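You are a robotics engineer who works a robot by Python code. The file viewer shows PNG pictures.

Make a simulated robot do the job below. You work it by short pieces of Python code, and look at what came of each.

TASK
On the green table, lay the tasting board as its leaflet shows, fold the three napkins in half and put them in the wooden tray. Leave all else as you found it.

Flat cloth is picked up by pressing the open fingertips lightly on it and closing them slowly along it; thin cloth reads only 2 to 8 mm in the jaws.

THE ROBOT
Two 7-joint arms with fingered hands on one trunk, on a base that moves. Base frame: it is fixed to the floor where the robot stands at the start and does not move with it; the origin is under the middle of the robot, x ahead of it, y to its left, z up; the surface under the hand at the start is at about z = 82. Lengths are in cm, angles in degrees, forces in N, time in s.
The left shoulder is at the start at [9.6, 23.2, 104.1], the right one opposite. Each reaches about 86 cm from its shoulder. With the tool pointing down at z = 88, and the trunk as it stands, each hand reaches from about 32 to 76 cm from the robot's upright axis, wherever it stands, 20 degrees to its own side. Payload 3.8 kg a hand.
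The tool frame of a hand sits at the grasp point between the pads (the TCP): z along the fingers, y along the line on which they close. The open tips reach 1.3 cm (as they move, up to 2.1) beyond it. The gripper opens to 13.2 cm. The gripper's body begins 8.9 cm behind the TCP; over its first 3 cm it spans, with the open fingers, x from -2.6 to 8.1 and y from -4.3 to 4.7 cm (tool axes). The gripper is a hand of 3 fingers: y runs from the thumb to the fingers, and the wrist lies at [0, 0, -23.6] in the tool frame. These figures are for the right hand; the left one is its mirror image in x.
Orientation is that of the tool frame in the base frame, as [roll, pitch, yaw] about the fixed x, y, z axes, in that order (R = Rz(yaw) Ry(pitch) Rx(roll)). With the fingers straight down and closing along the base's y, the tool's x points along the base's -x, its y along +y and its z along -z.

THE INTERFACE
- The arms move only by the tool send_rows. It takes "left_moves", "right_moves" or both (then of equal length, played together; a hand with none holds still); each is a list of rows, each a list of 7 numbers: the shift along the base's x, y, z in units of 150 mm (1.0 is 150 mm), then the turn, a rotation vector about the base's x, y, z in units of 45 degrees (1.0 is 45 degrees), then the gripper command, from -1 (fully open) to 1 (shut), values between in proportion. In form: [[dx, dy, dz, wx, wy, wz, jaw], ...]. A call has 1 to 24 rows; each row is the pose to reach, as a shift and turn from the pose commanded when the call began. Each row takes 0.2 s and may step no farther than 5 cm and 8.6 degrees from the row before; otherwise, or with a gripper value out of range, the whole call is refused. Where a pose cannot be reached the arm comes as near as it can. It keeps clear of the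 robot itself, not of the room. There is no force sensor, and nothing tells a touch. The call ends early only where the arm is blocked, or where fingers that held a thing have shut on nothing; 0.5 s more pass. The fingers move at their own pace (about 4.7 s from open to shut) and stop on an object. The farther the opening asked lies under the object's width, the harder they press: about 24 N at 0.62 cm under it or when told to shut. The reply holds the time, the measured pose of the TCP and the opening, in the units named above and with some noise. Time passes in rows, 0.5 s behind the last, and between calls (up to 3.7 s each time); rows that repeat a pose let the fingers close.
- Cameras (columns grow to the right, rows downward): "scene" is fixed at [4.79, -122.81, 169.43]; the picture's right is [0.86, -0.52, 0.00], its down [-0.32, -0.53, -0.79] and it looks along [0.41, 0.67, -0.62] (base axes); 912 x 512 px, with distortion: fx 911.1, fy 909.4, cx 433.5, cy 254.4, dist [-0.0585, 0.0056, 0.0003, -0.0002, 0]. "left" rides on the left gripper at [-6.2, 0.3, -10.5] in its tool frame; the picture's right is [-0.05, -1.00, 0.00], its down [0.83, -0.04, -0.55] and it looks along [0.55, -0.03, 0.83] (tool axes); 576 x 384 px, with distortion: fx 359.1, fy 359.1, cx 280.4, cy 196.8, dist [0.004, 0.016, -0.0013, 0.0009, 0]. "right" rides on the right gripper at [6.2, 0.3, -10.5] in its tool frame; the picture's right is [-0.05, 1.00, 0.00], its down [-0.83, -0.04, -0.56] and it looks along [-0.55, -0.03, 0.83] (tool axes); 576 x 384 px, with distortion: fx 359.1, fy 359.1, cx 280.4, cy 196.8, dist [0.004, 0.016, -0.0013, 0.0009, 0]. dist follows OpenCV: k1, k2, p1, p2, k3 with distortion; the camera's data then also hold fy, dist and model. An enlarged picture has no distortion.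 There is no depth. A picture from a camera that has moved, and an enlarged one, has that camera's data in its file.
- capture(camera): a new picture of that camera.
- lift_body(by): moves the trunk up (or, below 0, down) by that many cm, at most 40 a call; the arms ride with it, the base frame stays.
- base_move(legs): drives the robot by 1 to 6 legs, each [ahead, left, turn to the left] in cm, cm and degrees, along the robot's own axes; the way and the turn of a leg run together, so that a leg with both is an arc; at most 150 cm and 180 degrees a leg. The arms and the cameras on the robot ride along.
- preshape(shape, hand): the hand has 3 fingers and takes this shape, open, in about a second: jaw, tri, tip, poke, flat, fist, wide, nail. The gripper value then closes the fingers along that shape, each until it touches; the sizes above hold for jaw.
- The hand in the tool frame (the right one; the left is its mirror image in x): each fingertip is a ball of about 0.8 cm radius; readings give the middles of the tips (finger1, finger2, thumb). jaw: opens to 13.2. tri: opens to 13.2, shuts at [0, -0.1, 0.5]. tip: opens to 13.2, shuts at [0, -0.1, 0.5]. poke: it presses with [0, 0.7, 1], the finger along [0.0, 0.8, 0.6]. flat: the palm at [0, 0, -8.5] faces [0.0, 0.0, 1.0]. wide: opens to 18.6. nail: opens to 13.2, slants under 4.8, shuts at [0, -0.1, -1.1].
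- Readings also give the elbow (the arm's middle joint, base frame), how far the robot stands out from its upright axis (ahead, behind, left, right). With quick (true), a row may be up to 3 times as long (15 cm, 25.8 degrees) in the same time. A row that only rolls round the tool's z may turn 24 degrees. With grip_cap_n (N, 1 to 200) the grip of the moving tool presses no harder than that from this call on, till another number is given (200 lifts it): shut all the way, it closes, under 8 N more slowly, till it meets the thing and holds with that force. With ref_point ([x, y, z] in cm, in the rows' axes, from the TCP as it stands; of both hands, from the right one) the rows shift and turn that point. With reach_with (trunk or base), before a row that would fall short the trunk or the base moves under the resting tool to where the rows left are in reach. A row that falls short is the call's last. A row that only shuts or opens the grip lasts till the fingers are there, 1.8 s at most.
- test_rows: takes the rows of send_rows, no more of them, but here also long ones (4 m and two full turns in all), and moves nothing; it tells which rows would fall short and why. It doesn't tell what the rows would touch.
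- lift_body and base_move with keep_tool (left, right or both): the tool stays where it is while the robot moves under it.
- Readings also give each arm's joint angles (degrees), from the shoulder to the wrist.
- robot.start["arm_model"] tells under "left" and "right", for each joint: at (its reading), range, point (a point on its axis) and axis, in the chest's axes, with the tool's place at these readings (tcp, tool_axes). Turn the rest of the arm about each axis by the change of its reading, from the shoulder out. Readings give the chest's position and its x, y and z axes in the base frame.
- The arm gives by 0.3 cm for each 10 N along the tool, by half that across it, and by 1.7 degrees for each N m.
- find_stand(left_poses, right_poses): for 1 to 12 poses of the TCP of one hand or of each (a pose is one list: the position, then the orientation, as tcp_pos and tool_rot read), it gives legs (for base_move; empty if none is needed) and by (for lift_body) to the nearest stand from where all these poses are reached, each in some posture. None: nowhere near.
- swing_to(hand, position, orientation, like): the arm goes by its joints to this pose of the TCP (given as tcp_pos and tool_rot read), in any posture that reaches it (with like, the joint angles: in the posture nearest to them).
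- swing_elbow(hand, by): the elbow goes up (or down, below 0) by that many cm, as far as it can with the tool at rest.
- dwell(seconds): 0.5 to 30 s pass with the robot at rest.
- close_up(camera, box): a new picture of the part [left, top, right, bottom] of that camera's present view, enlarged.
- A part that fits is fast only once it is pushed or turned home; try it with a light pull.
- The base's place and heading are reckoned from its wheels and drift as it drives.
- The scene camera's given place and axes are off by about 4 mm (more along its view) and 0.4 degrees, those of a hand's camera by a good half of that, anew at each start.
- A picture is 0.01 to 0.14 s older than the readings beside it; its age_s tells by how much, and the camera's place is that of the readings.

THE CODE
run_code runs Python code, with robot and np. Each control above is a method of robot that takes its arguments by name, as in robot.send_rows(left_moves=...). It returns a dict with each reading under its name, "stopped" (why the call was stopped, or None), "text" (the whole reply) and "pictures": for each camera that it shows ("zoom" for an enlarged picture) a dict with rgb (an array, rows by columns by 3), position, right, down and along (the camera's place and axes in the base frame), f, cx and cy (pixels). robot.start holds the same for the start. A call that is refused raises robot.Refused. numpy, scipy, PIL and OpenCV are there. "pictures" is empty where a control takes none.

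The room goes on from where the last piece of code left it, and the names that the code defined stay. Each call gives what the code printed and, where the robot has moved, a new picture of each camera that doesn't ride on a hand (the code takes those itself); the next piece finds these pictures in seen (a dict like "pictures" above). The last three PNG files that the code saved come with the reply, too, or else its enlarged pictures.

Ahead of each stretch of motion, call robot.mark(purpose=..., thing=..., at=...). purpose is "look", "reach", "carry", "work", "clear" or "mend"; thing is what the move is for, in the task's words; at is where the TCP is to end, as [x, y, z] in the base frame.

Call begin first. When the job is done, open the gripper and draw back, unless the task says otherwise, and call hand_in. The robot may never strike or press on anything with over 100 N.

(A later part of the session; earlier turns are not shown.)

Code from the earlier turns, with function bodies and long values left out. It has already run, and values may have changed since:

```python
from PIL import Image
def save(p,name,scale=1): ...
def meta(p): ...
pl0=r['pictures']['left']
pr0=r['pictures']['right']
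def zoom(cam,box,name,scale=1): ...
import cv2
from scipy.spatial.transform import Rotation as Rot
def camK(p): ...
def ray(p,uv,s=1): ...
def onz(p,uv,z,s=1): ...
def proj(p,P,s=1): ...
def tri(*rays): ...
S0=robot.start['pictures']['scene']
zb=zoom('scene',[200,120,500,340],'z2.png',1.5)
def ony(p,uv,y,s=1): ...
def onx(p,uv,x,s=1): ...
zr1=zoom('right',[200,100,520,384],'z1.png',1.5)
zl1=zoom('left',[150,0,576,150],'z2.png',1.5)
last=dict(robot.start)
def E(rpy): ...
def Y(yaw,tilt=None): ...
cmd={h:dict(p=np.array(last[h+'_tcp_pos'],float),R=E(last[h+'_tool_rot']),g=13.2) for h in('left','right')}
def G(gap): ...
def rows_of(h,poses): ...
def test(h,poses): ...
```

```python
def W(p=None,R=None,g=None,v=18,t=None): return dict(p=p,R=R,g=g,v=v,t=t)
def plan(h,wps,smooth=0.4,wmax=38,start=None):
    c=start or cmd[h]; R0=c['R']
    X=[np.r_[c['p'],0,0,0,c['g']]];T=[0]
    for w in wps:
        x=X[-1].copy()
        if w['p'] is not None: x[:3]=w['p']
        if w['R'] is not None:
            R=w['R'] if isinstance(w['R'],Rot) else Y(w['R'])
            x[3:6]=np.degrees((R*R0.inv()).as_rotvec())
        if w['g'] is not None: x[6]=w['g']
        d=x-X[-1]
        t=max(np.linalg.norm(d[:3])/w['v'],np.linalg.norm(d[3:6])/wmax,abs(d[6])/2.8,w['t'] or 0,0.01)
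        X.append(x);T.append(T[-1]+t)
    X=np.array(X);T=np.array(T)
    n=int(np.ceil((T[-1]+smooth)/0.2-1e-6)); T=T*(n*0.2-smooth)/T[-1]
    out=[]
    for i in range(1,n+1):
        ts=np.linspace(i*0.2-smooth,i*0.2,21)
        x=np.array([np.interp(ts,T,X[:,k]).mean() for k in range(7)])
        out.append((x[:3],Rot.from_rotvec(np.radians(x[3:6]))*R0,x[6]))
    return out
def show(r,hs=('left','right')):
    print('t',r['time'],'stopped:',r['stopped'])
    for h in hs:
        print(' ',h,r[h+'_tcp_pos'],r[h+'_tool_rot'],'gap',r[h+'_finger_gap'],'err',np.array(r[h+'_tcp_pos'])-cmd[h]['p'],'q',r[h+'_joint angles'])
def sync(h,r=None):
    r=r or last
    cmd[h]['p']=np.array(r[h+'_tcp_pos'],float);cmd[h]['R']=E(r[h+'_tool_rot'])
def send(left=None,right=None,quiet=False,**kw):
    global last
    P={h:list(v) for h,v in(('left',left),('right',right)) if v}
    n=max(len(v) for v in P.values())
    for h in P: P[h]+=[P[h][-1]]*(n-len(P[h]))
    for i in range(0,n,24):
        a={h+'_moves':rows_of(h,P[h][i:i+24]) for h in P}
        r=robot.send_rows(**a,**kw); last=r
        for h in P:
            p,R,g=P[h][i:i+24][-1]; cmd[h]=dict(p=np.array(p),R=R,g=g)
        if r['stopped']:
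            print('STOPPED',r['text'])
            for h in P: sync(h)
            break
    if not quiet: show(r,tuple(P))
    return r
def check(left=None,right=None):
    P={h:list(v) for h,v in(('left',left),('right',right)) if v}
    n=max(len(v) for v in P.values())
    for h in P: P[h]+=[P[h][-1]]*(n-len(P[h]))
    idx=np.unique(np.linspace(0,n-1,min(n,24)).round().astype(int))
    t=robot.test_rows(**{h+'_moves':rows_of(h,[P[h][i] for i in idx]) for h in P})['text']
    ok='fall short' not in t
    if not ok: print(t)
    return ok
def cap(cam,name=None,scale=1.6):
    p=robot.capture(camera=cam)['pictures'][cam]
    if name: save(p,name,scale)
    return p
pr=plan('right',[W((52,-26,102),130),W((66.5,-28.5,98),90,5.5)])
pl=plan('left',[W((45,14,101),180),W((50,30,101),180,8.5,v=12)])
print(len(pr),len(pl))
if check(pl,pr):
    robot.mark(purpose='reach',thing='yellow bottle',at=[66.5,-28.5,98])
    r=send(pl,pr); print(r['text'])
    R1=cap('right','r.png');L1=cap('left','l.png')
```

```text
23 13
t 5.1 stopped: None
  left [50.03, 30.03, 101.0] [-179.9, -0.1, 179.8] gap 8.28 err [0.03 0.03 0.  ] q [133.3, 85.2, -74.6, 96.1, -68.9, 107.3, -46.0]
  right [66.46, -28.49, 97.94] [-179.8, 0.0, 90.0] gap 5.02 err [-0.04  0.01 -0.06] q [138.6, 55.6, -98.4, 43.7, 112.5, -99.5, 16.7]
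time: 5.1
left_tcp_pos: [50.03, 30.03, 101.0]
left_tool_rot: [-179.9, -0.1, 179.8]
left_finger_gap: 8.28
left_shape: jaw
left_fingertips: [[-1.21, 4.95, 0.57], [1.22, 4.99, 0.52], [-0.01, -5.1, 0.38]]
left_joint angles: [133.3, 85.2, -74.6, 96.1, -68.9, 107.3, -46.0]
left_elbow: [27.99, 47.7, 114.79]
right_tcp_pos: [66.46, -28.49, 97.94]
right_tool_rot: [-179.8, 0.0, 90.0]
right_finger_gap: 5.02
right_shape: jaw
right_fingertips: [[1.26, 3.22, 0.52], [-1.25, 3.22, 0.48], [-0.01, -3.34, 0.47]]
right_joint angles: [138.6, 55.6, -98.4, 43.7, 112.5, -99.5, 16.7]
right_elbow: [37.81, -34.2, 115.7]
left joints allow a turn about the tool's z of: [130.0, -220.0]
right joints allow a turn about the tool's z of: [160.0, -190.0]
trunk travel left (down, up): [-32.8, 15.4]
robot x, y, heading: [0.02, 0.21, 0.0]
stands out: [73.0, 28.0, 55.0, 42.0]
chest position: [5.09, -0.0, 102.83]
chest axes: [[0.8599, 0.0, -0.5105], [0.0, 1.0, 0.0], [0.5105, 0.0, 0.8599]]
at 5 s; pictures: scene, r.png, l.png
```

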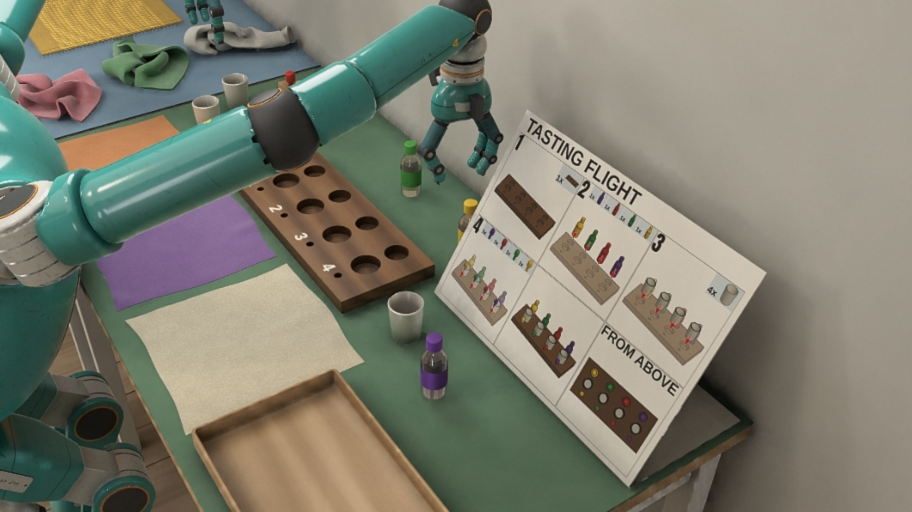

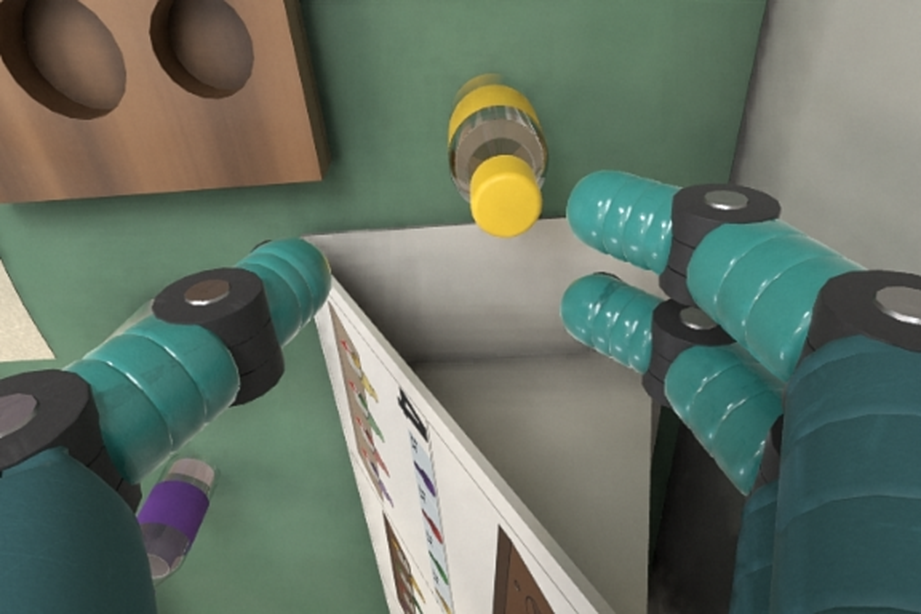

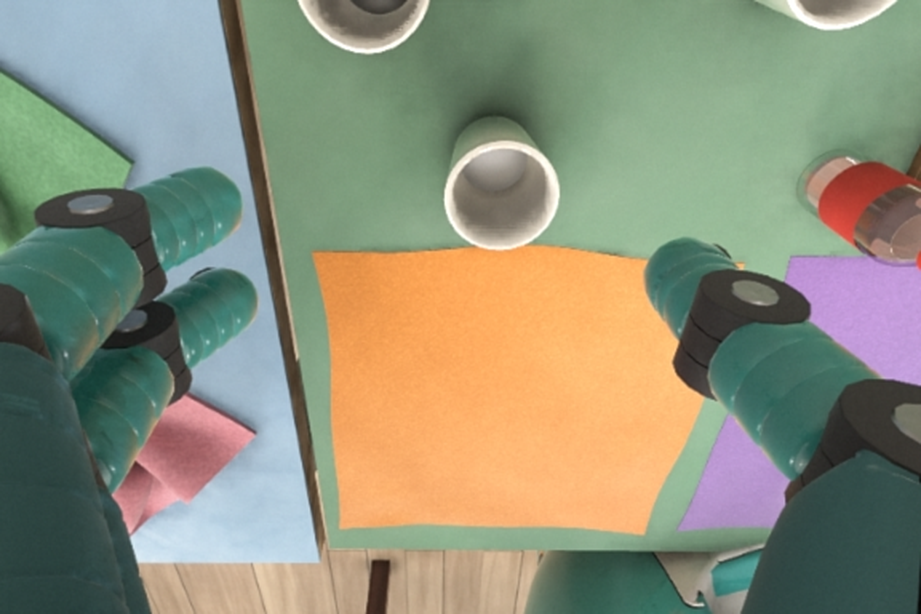

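```python
from PIL import ImageDraw
def tool(r,h): return np.array(r[h+'_tcp_pos'],float),E(r[h+'_tool_rot'])
def overlay(p,name,curves=(),pts=(),s=1.5):
    im=Image.fromarray(np.asarray(p['rgb']).astype(np.uint8)); im=im.resize((int(im.width*s),int(im.height*s)),Image.LANCZOS)
    d=ImageDraw.Draw(im)
    for C in curves:
        uv=proj(p,C,s); d.line([tuple(x) for x in uv],fill=(255,0,255),width=1)
    for P in pts:
        u,v=proj(p,P,s); d.line([(u-5,v),(u+5,v)],fill=(255,0,0));d.line([(u,v-5),(u,v+5)],fill=(255,0,0))
    im.save(name)
def circ(c,r,n=(0,0,1)):
    n=np.array(n,float);n/=np.linalg.norm(n);a=np.cross(n,[1,0,0] if abs(n[0])<.9 else [0,1,0]);a/=np.linalg.norm(a);b=np.cross(n,a)
    t=np.linspace(0,2*np.pi,73)[:,None];return np.array(c)+r*(np.cos(t)*a+np.sin(t)*b)
def tipcurves(p,r,h):
    t,R=tool(r,h);out=[]
    for f in r[h+'_fingertips']:
        c=t+R.apply(f);out.append(circ(c,0.8,c-p['position']))
    return out
ZR1=robot.close_up(camera='right',box=[130,30,430,230])['pictures']['zoom']
overlay(ZR1,'z1.png',tipcurves(ZR1,last,'right'),s=2)
ZS1=robot.close_up(camera='scene',box=[380,120,540,260])['pictures']['zoom']
overlay(ZS1,'z2.png',tipcurves(ZS1,last,'right'),s=1.5)
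ZL1=robot.close_up(camera='left',box=[60,0,510,300])['pictures']['zoom']
overlay(ZL1,'z3.png',tipcurves(ZL1,last,'left'),s=2)
print(meta(ZR1),meta(R1))
```

```text
{'position': array([ 66.8 , -22.28, 108.46]), 'right': array([ 1.  , -0.05, -0.  ]), 'down': array([-0.04, -0.83,  0.56]), 'along': array([-0.03, -0.55, -0.83]), 'f': 690.2, 'cx': 289.0, 'cy': 319.7, 'age_s': 0.022} {'position': array([ 66.8 , -22.28, 108.46]), 'right': array([ 1.  , -0.05, -0.  ]), 'down': array([-0.04, -0.83,  0.56]), 'along': array([-0.03, -0.55, -0.83]), 'f': 359.1, 'cx': 280.4, 'cy': 196.8, 'fy': 359.1, 'dist': array([ 0.  ,  0.02, -0.  ,  0.  ,  0.  ]), 'model': 'radial', 'age_s': 0.022}
at 5 s; pictures: z1.png, z2.png, z3.png
```

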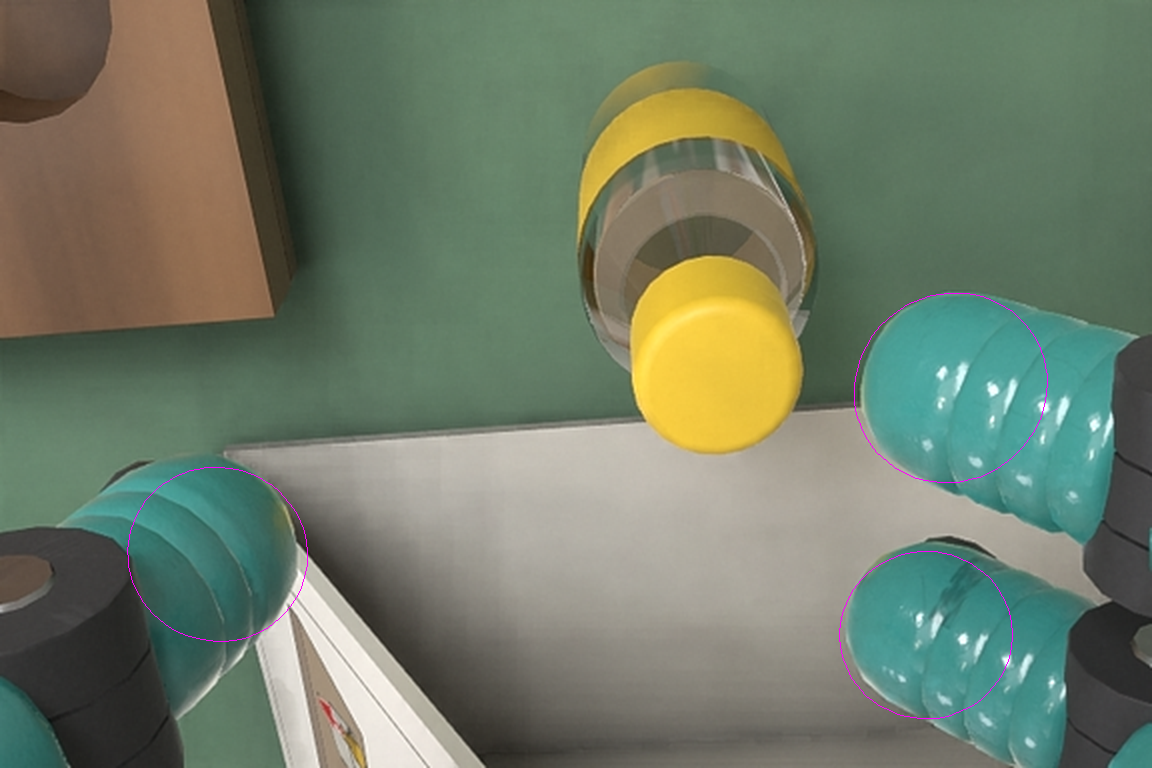

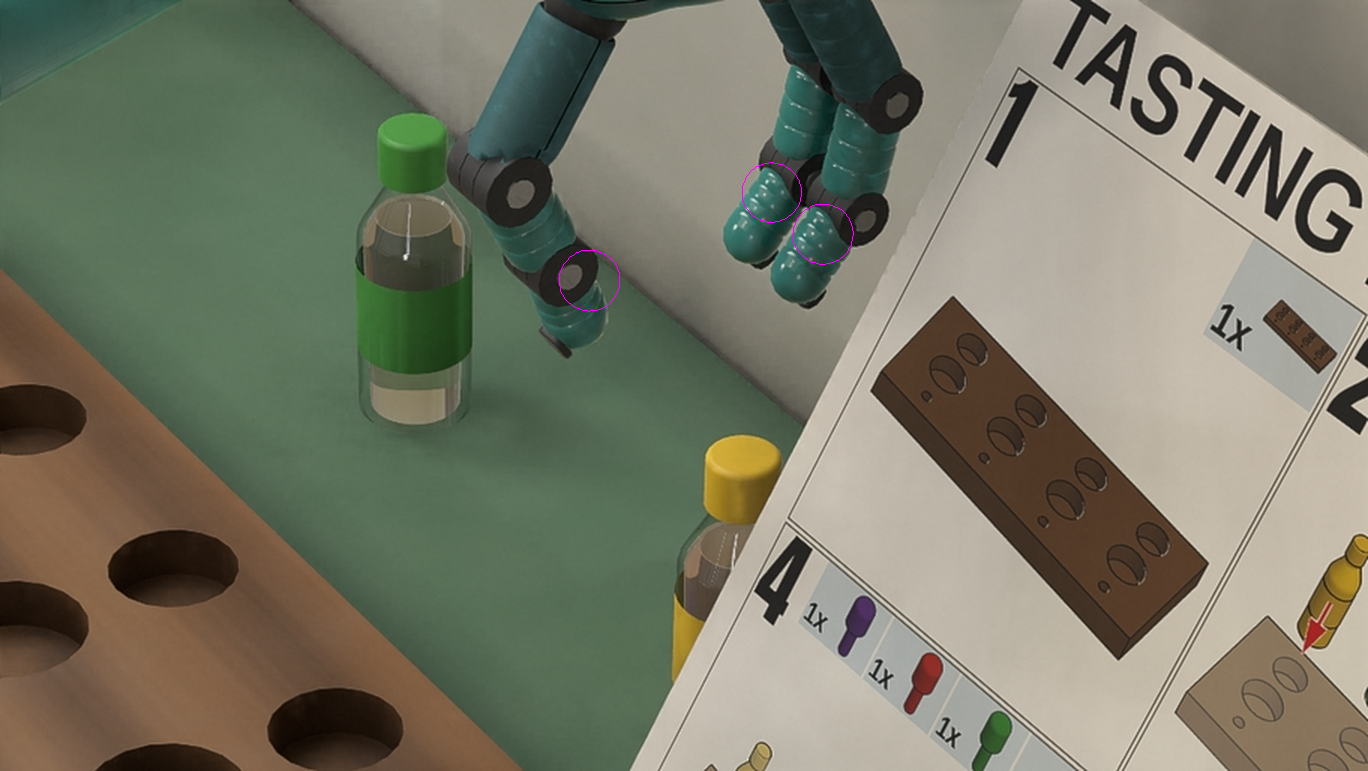

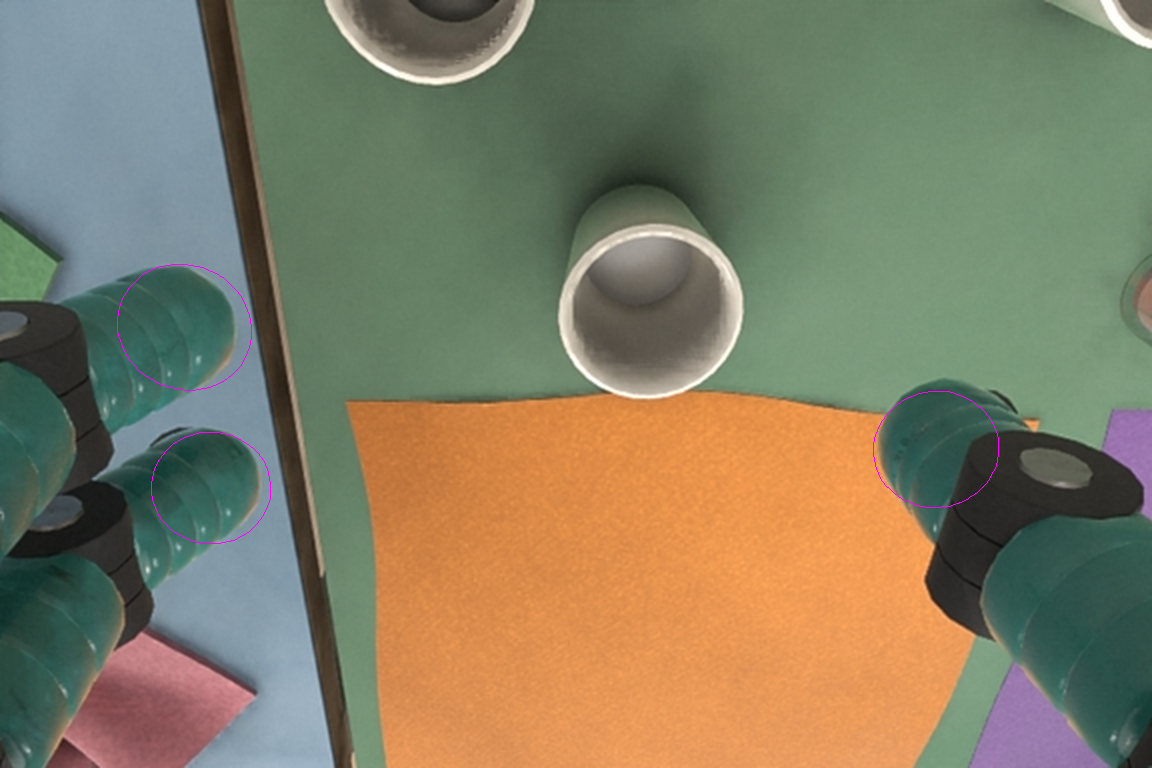

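```python
from scipy.optimize import least_squares
# views: name -> (picture, kind, pose id)
OBS=[] # (pic, cam, poseid, landmark, uv, scale)
TIPS=[] # (pic, cam, poseid(of hand), world point told, uv, scale)
def ob(p,cam,pid,s,**k):
    for n,uv in k.items(): OBS.append((p,cam,pid,n,np.array(uv,float),s))
def tipob(p,cam,pid,s,r,h,uvs):
    t,R=tool(r,h)
    for f,uv in zip(r[h+'_fingertips'],uvs):
        if uv is not None: TIPS.append((p,cam,pid,t+R.apply(f),np.array(uv,float),s))
r1=dict(last)
ob(zb,'scene',None,1.5,peg4=(643,544),peg3=(546,435),peg2=(456,334),cup4=(740,507),cup3=(640,401),cup2=(547,303),cup1=(462,213),b4=(847,464),b3=(744,362),b2=(649,267),b1=(561,180),cFR=(656,636),cBR=(981,506),cBL=(571,112),wBL=(464,502),pBR=(429,478),ycap=(1106,291),gcap=(896,85),cupA=(880,640))
ob(pr0,'right','R0',1.6,cupA=(229,363),wBL=(601,187),pBR=(646,175),wBR=(196,213),leafBL=(349,399))
ob(zr1,'right','R0',1.5,peg4=(278,147),peg3=(465,132),peg2=(657,117),cup4=(286,223),cup3=(460,211),b4=(294,301),b3=(455,290),b2=(620,280),cFR=(158,110),cBR=(204,351),ycap=(239,537),gcap=(583,535),leafBB=(191,494))
ob(zl1,'left','L0',1.5,peg2=(753,57),peg1=(468,53),pBR=(837,179),pBL=(175,157),oBR=(106,169),cFL=(293,133))
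ob(pl0,'left','L0',1.6,pFL=(387,479),pFR=(731,487),oFR=(350,485))
ob(L1,'left','L1',1.6,pBL=(790,256),oBR=(743,263),oBL=(313,252),oFL=(339,528),oFR=(645,535),pFL=(678,531),cupC=(502,195))
ob(ZR1,'right','R1',2,ycap=(718,378),cBR=(275,316))
ob(R1,'right','R1',1.6,wBR=(54,358),b4=(202,37))
ob(S0,'scene',None,1,wBR=(363,361),leafBL=(435,291))
tipob(ZS1,'scene','R1',1.5,r1,'right',[(752,236),(799,276),(578,320)])
tipob(ZR1,'right','R1',2,r1,'right',[(957,387),(932,630),(210,548)])
tipob(ZL1,'left','L1',2,r1,'left',[(170,324),(200,485),(940,443)])
ZS2=robot.close_up(camera='scene',box=[140,0,300,140])['pictures']['zoom']
overlay(ZS2,'z1.png',tipcurves(ZS2,last,'left'),s=1.5)
ZS3=robot.close_up(camera='scene',box=[50,100,330,330])['pictures']['zoom']
save(ZS3,'z2.png',1.5)
```

```text
at 5 s; pictures: z1.png, z2.png
```

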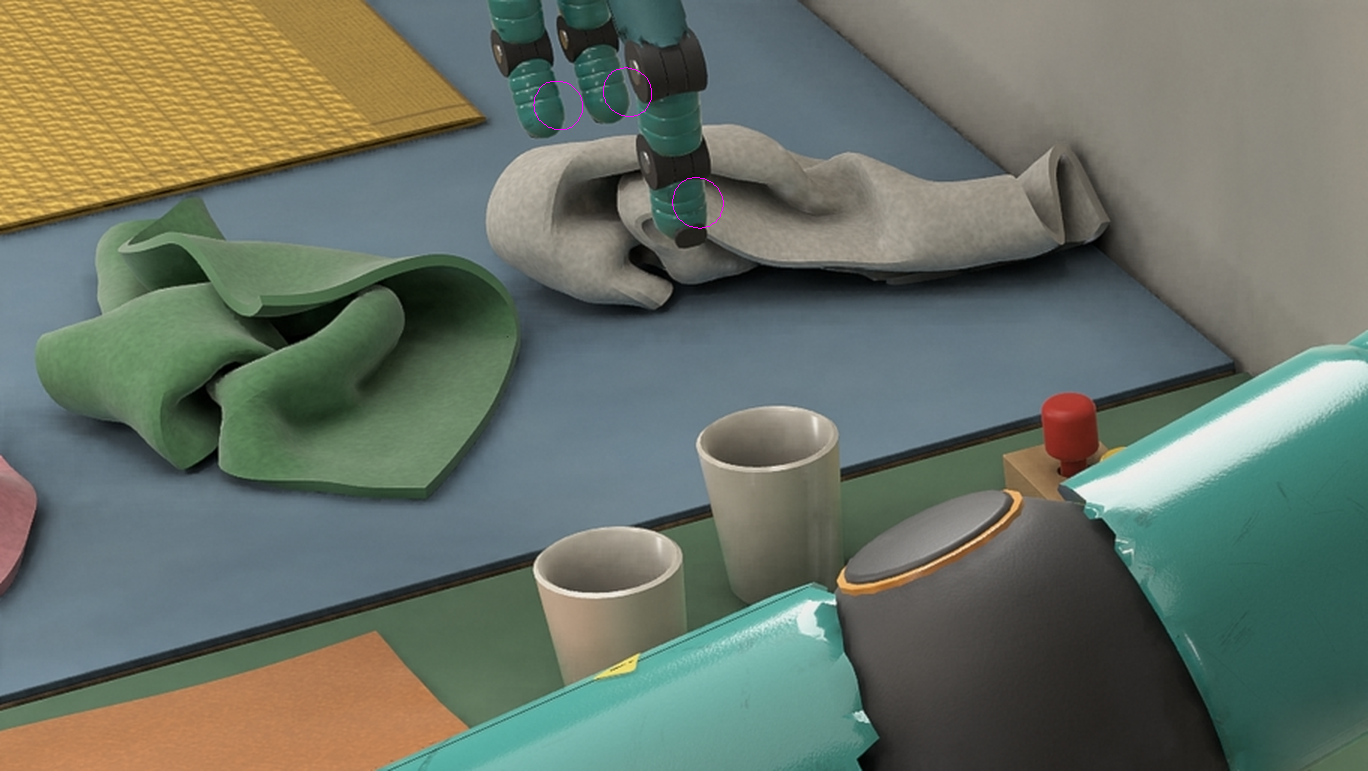

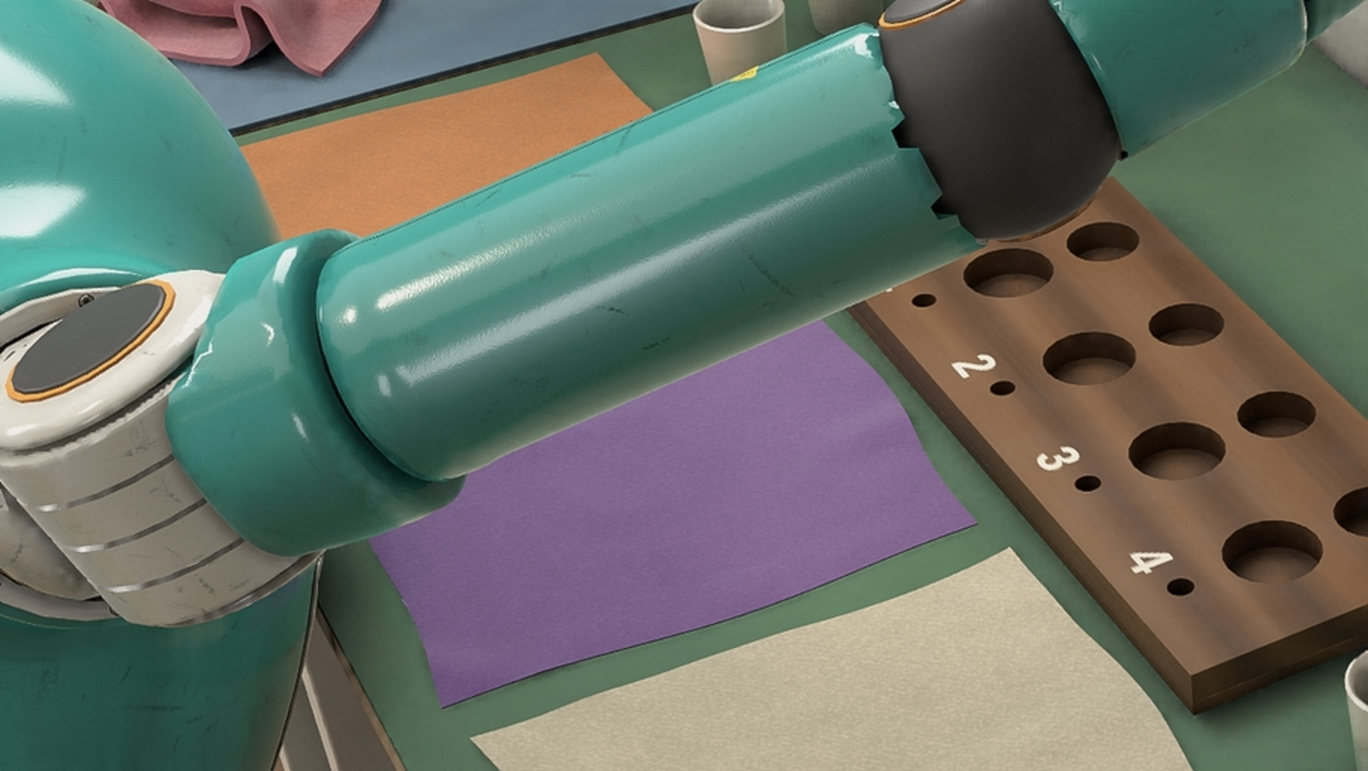

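```python
tipob(ZS2,'scene','L1',1.5,r1,'left',[(603,100),(540,114),(680,217)])
ob(ZS2,'scene',None,1.5,oBL=(376,631),cupC=(608,563),cupD=(768,439))
ob(ZS3,'scene',None,1.5,peg1=(923,300),pFR=(442,708),wFL=(471,738))
def corrected(p,cam,par,off=None):
    # par: rot(3,deg, camera axes), shift(3, camera axes); off: pose error (3 shift, 3 rot deg, base axes)
    q=dict(p);R=np.array([p['right'],p['down'],p['along']],float)
    U,_,Vt=np.linalg.svd(R);R=U@Vt
    c=np.array(p['position'],float)+R.T@par[3:6]
    R=Rot.from_rotvec(np.radians(par[:3])).as_matrix()@R
    if off is not None:
        c=c+off[:3]; R=R@Rot.from_rotvec(np.radians(off[3:6])).as_matrix().T
    q.update(position=c,right=R[0],down=R[1],along=R[2]);return q
def fproj(p,P,s):
    K,d,R,c=camK(p);q=R@(P-c);x,y=q[0]/q[2],q[1]/q[2];r2=x*x+y*y;k=1+d[0]*r2+d[1]*r2*r2
    xd=x*k+2*d[2]*x*y+d[3]*(r2+2*x*x);yd=y*k+d[2]*(r2+2*y*y)+2*d[3]*x*y
    return (np.array([K[0,0]*xd+K[0,2],K[1,1]*yd+K[1,2]])+0.5)*s-0.5
GROUPS={'board':['peg1','peg2','peg3','peg4','cup1','cup2','cup3','cup4','b1','b2','b3','b4','cFR','cBR','cBL','cFL'],
 'cloth':['wBL','pBR','wBR','pBL','oBR','pFL','pFR','oFR','oBL','oFL','wFL'],'cap':['ycap','gcap','rcap','pcap'],'rim':['cupA','cupB','cupC','cupD'],'leaf':['leafBL','leafBB']}
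GZ={'board':84,'cloth':82,'cap':91.7,'rim':88,'leaf':82}
CAL={c:np.zeros(6) for c in('scene','left','right')};OFF={};LM={}
def BA(verbose=True):
    global CAL,OFF,LM,GZ
    names=sorted({o[3] for o in OBS});pids=sorted({o[2] for o in OBS+TIPS if o[2]});gs=list(GROUPS)
    grp={n:g for g in GROUPS for n in GROUPS[g]}
    x0=[CAL[c] for c in CAL]+[OFF.get(k,np.zeros(6)) for k in pids]
    for n in names:
        if n not in LM:
            o=[o for o in OBS if o[3]==n][0];LM[n]=onz(o[0],o[4],GZ.get(grp.get(n),84),o[5])
        x0.append(LM[n])
    x0.append([GZ[g] for g in gs]);x0=np.concatenate(x0)
    def un(x):
        C={c:x[6*i:6*i+6] for i,c in enumerate(CAL)};k=18
        O={p:x[k+6*i:k+6*i+6] for i,p in enumerate(pids)};k+=6*len(pids)
        L={n:x[k+3*i:k+3*i+3] for i,n in enumerate(names)};k+=3*len(names)
        return C,O,L,dict(zip(gs,x[k:]))
    def res(x,det=False):
        C,O,L,Z=un(x);out=[];cache={};D=[]
        def cp(p,cam,pid):
            k=id(p)
            if k not in cache: cache[k]=corrected(p,cam,C[cam],O[pid] if cam!='scene' else None)
            return cache[k]
        for p,cam,pid,n,uv,s in OBS:
            e=(fproj(cp(p,cam,pid),L[n],s)-uv);out+=list(e/1.5);D.append((n,cam,pid,e))
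        for p,cam,pid,P,uv,s in TIPS:
            e=(fproj(cp(p,cam,pid),P+O[pid][:3],s)-uv);out+=list(e/(4 if cam=='scene' else 6));D.append(('tip',cam,pid,e))
        out+=list(C['scene']/np.array([.4,.4,.4,.4,.4,.7]))
        for c in('left','right'): out+=list(C[c]/np.array([.22,.22,.22,.2,.2,.3]))
        for p in pids: out+=list(O[p]/np.array([.25,.25,.25,.25,.25,.25]))
        for n in names:
            if n in grp: out.append((L[n][2]-Z[grp[n]])/(0.1 if grp[n] in('cloth','leaf') else 0.02))
        for g in gs: out.append((Z[g]-GZ[g])/5)
        return D if det else np.array(out)
    s=least_squares(res,x0,loss='soft_l1',f_scale=1.5,max_nfev=30)
    CAL,OFF,LM,GZ=un(s.x)
    if verbose:
        print('cost',s.cost);print(CAL);print(OFF);print(GZ)
        for n in names: print(n,LM[n])
        for d in res(s.x,True):
            if np.abs(d[3]).max()>3.5: print('res',d)
BA()
```

```text
cost 23.585492500304113
{'scene': array([-0.17, -0.28,  0.15, -0.08, -0.28,  0.12]), 'left': array([-0.09, -0.04,  0.01,  0.05,  0.08,  0.26]), 'right': array([ 0.13, -0.02,  0.25, -0.03, -0.07,  0.38])}
{'L0': array([0.13, 0.17, 0.12, 0.02, 0.01, 0.17]), 'L1': array([ 0.12,  0.29,  0.13, -0.05, -0.13, -0.13]), 'R0': array([-0.03, -0.18, -0.18, -0.25,  0.07,  0.05]), 'R1': array([-0.27, -0.52, -0.16, -0.27, -0.08,  0.2 ])}
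{'board': np.float64(84.29357301872051), 'cloth': np.float64(82.05073376284022), 'cap': np.float64(91.84544887010017), 'rim': np.float64(87.75444042493511), 'leaf': np.float64(82.40665641487578)}
b1 [56.04  0.85 84.29]
b2 [56.39 -8.16 84.29]
b3 [ 56.67 -17.23  84.29]
b4 [ 57.   -26.13  84.29]
cBL [59.21  6.38 84.29]
cBR [ 60.55 -31.76  84.29]
cFL [43.15  5.84 84.29]
cFR [ 44.66 -32.26  84.29]
cup1 [50.65  0.63 84.29]
cup2 [50.95 -8.41 84.29]
cup3 [ 51.28 -17.45  84.29]
cup4 [ 51.57 -26.5   84.29]
cupA [ 50.45 -40.63  87.75]
cupC [46.69 27.75 87.75]
cupD [54.76 33.62 87.75]
gcap [ 68.58 -10.64  91.84]
leafBB [ 77.45 -34.67  82.41]
leafBL [ 58.4  -35.22  82.41]
oBL [40.66 37.54 82.11]
oBR [40.92 12.67 82.04]
oFL [15.31 37.6  82.05]
oFR [15.48 12.5  82.09]
pBL [41.48 10.09 82.02]
pBR [ 41.94 -14.89  81.96]
pFL [16.17  9.85 82.06]
pFR [ 16.74 -15.08  82.03]
peg1 [45.89  0.49 84.3 ]
peg2 [46.25 -8.53 84.3 ]
peg3 [ 46.59 -17.6   84.29]
peg4 [ 46.9  -26.65  84.3 ]
wBL [ 42.49 -17.49  82.07]
wBR [ 42.82 -42.49  82.08]
wFL [ 17.26 -17.68  82.05]
ycap [ 67.84 -29.99  91.85]
res ('tip', 'scene', 'R1', array([6.03, 0.96]))
res ('tip', 'scene', 'R1', array([-7.26,  3.18]))
res ('tip', 'right', 'R1', array([ 4.4 , -5.36]))
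res ('tip', 'right', 'R1', array([0.68, 4.89]))
res ('tip', 'right', 'R1', array([-3.58, -0.4 ]))
res ('tip', 'left', 'L1', array([ 3.52, -1.76]))
res ('tip', 'scene', 'L1', array([4.55, 2.95]))
at 5 s; pictures: none, as the robot has not moved
```

```python
from scipy.ndimage import map_coordinates,gaussian_filter
def C_(p,cam,pid=None): return corrected(p,cam,CAL[cam],OFF.get(pid) if cam!='scene' else None)
def fitcircle(p,c,r,w=0.35,angs=None,fixr=False,sign=0,it=2):
    img=np.asarray(p['rgb'],float); img=np.stack([gaussian_filter(img[...,k],0.8) for k in range(3)],-1)
    c=np.array(c,float); angs=np.radians(np.arange(0,360,5) if angs is None else np.array(angs))
    for _ in range(it):
        pts=[];ws=[]
        for a in angs:
            rr=np.linspace(r-w,r+w,61);P=c+rr[:,None]*np.array([np.cos(a),np.sin(a),0]);uv=proj(p,P)
            if uv.min()<1 or uv[:,0].max()>img.shape[1]-2 or uv[:,1].max()>img.shape[0]-2: continue
            v=np.stack([map_coordinates(img[...,k],[uv[:,1],uv[:,0]],order=3,prefilter=False) for k in range(3)],-1)
            dv=np.gradient(v,axis=0);g=np.linalg.norm(dv,axis=1) if sign==0 else sign*dv.sum(1)
            i=np.argmax(g[2:-2])+2;pts.append(P[i,:2]);ws.append(g[i])
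        pts=np.array(pts)
        f=lambda x:np.linalg.norm(pts-x[:2],axis=1)-(r if fixr else x[2])
        s=least_squares(f,[c[0],c[1],r],loss='cauchy',f_scale=0.03)
        c[:2]=s.x[:2];r=r if fixr else s.x[2];w=max(w*0.5,0.12)
    return c,r,float(np.median(np.abs(f(s.x)))),len(pts)
zbc=C_(zb,'scene');zr1c=C_(zr1,'right','R0')
for n,r_ in [('b1',1.8),('b2',1.8),('b3',1.8),('b4',1.8),('cup1',2.2),('cup3',2.2),('cup4',2.2),('peg3',.6),('peg4',.6)]:
    print(n,fitcircle(zbc,LM[n],r_), fitcircle(zr1c,LM[n],r_) if n[-1] in '34' else '')
ZR1c=C_(ZR1,'right','R1')
yc=LM['ycap']
overlay(ZR1c,'z1.png',[circ(yc-[0,0,.2],1.05),circ(yc-[0,0,1.9],1.05),circ(yc-[0,0,4.7],1.6),circ(yc-[0,0,7.6],1.6),circ(yc-[0,0,9.8],1.6)],s=2)
gc=LM['gcap']
overlay(C_(ZS1,'scene'),'z2.png',[circ(gc-[0,0,.2],1.05),circ(gc-[0,0,1.9],1.05),circ(gc-[0,0,4.7],1.6),circ(gc-[0,0,7.6],1.6),circ(gc-[0,0,9.8],1.6)],s=1.5)
```

```text
b1 (array([56.07,  0.87, 84.29]), np.float64(1.8770943666903166), 0.005948447542455382, 72) 
b2 (array([56.38, -8.18, 84.29]), np.float64(1.8775878836556041), 0.0058250344934760445, 72) 
b3 (array([ 56.68, -17.22,  84.29]), np.float64(1.8799857698517621), 0.006353292695403523, 72) (array([ 56.79, -17.23,  84.29]), np.float64(1.892016456233056), 0.005308464967139659, 72)
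b4 (array([ 57.  , -26.25,  84.29]), np.float64(1.8809994604616103), 0.006267441732387691, 72) (array([ 57.1 , -26.31,  84.29]), np.float64(1.889555557938167), 0.006082396949711799, 72)
cup1 (array([50.66,  0.68, 84.29]), np.float64(2.278282970502442), 0.00649690516620649, 72) 
cup3 (array([ 51.28, -17.41,  84.29]), np.float64(2.2845871167624754), 0.01011287735919697, 72) (array([ 51.35, -17.42,  84.29]), np.float64(2.296814563538397), 0.005810633731851089, 72)
cup4 (array([ 51.59, -26.44,  84.29]), np.float64(2.2827142939746556), 0.005927647392357738, 72) (array([ 51.66, -26.51,  84.29]), np.float64(2.296587135383307), 0.006259165784944232, 72)
peg3 (array([ 46.58, -17.56,  84.29]), np.float64(0.5980992833165514), 0.0005117730872014614, 72) (array([ 46.62, -17.59,  84.29]), np.float64(0.6082388426054617), 0.001834519996158357, 72)
peg4 (array([ 46.89, -26.6 ,  84.3 ]), np.float64(0.5999439024720153), 0.0012652556359260547, 72) (array([ 46.93, -26.68,  84.3 ]), np.float64(0.6033341333435654), 0.0047963706903520475, 72)
at 5 s; pictures: z1.png, z2.png
```

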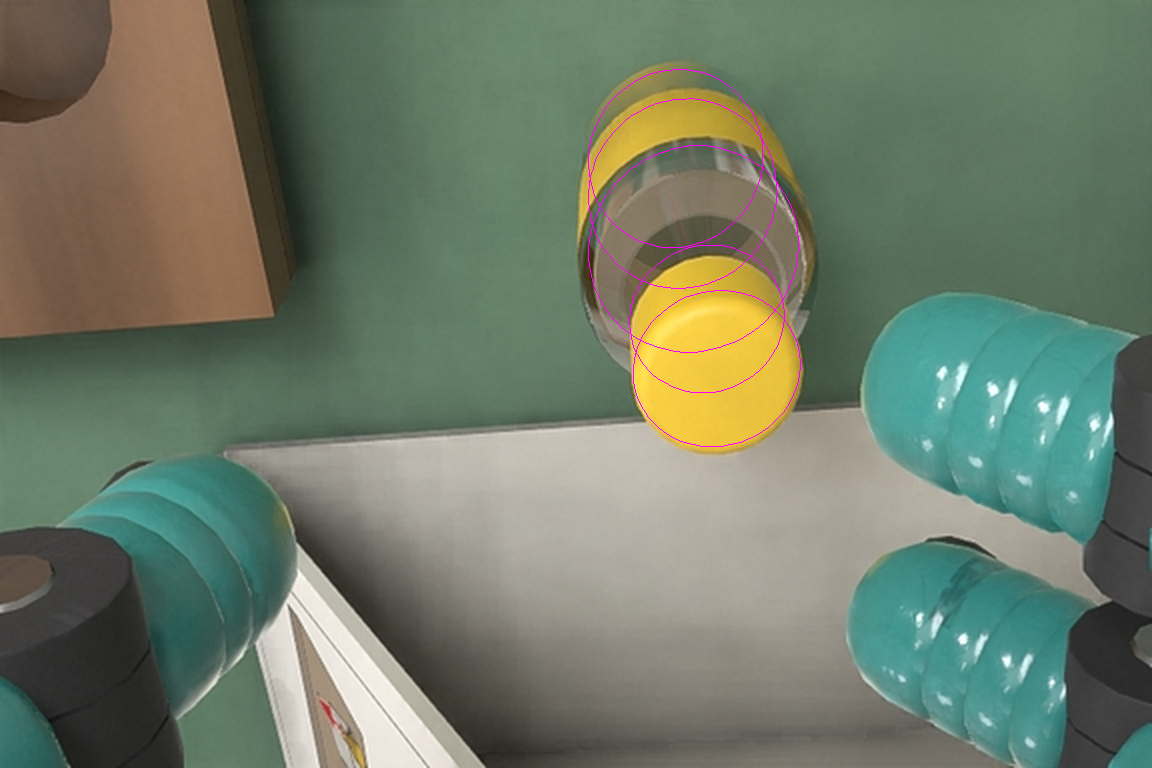

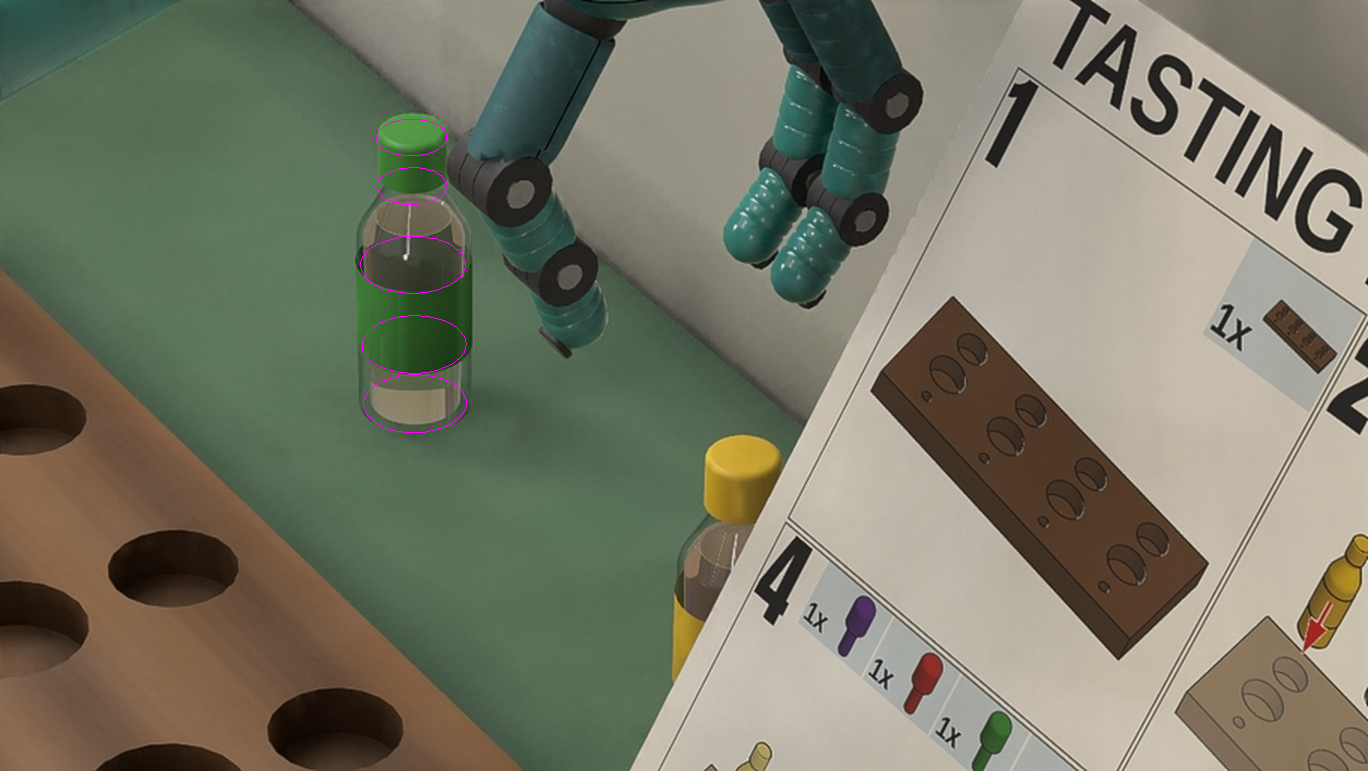

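```python
robot.mark(purpose='reach',thing='yellow bottle',at=[67.94,-29.5,91.7])
pr=plan('right',[W((67.94,-29.5,94.5),90,3.8,v=10),W((67.94,-29.5,91.7),90,3.2,v=7)])
pr+=[(pr[-1][0],pr[-1][1],0.0)]
r=send(right=pr,grip_cap_n=12); print(r['right_fingertips'])
ZR=robot.close_up(camera='right',box=[130,60,430,260])['pictures']['zoom']; save(ZR,'z1.png',2)
ZS=robot.close_up(camera='scene',box=[400,160,550,260])['pictures']['zoom']; save(ZS,'z2.png',1.5)
```

```text
t 8.7 stopped: None
  right [67.91, -29.51, 91.65] [-179.8, 0.1, 90.0] gap 1.32 err [-0.03 -0.01 -0.05] q [133.3, 55.2, -101.0, 44.1, 113.7, -92.4, 15.3]
[[1.16, 1.34, 0.52], [-1.26, 1.45, 0.39], [0.04, -1.5, 0.41]]
at 9 s; pictures: scene, z1.png, z2.png
```

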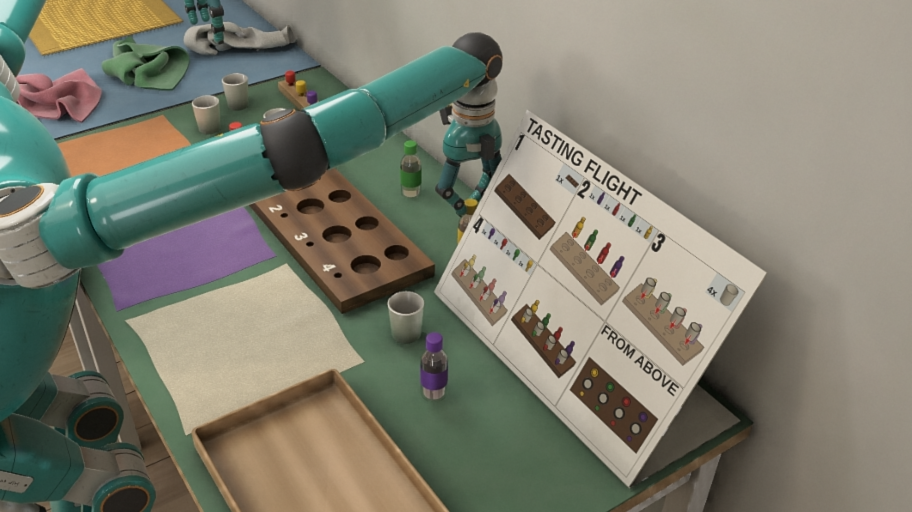

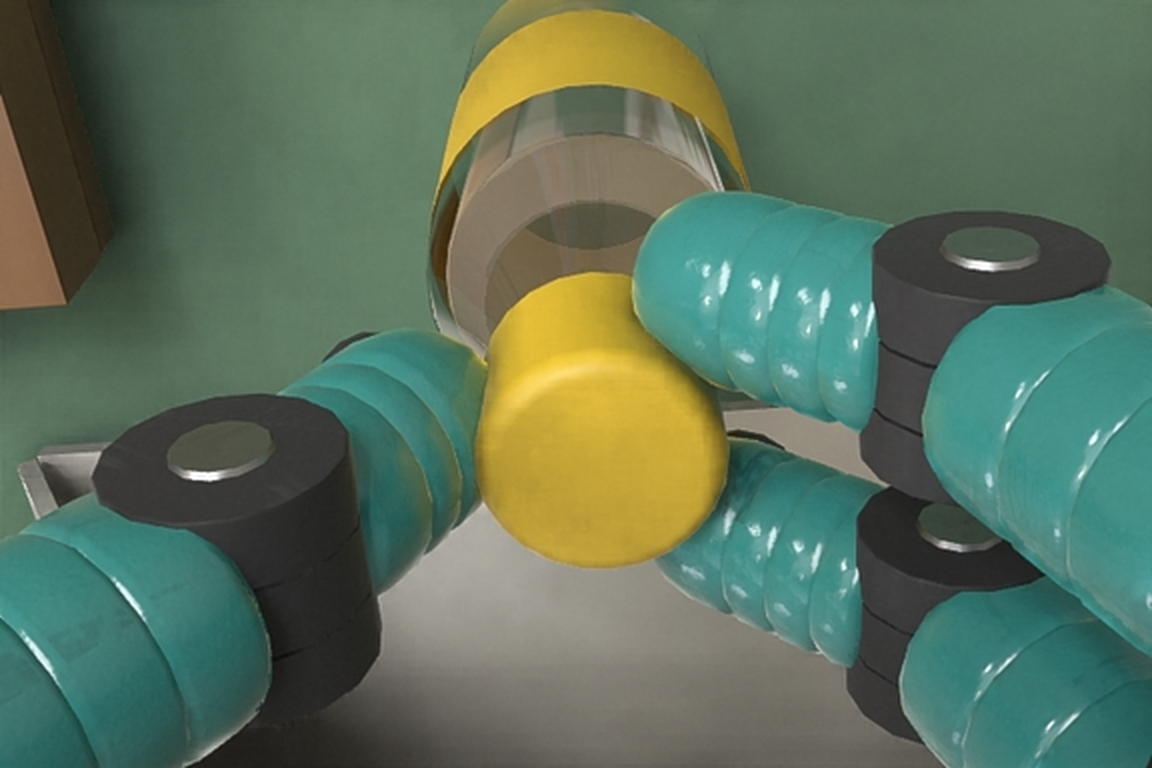

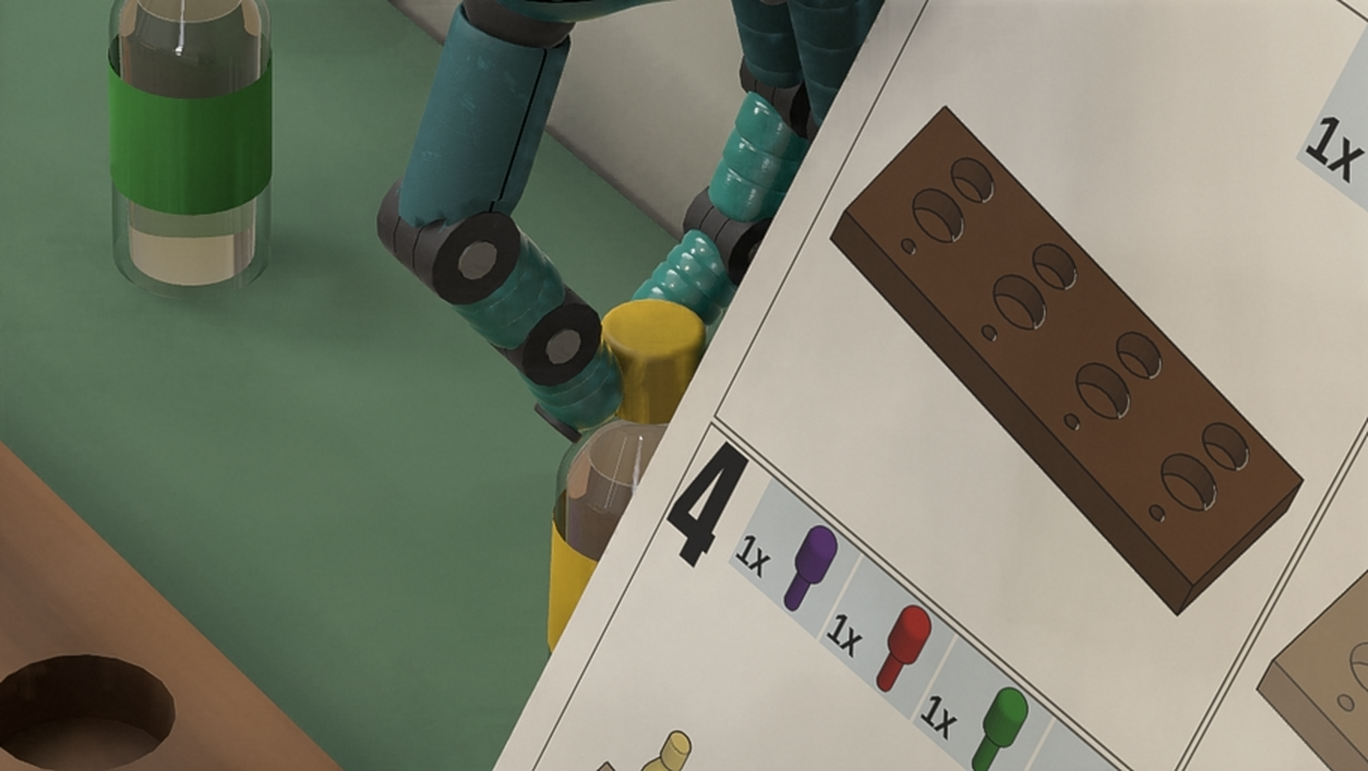

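```python
robot.mark(purpose='carry',thing='yellow bottle',at=[56.1,1.05,92.4])
pr=plan('right',[W((67.9,-29.3,95.3),v=9),W((64.5,-23,96.3),92,v=15),W((57.5,-4,96.3),145),W((56.13,1.06,95.8),150,v=12),W((56.13,1.06,95.0),v=5)])
if check(right=pr):
    r=send(right=pr); r2=dict(r); print(r['right_fingertips'])
    ZR=robot.close_up(camera='right',box=[130,0,430,260])['pictures']['zoom']; save(ZR,'z1.png',2)
    ZS=robot.close_up(camera='scene',box=[240,100,390,200])['pictures']['zoom']; save(ZS,'z2.png',1.5)
    R2=cap('right','r.png')
```

```text
t 12.5 stopped: None
  right [56.13, 1.06, 95.05] [179.7, 0.2, 149.8] gap 1.29 err [-0.    0.    0.05] q [142.7, 37.2, -91.0, 69.6, 115.4, -90.6, 1.4]
[[1.16, 1.34, 0.52], [-1.26, 1.45, 0.39], [0.04, -1.5, 0.41]]
at 12 s; pictures: scene, z1.png, z2.png, r.png
```

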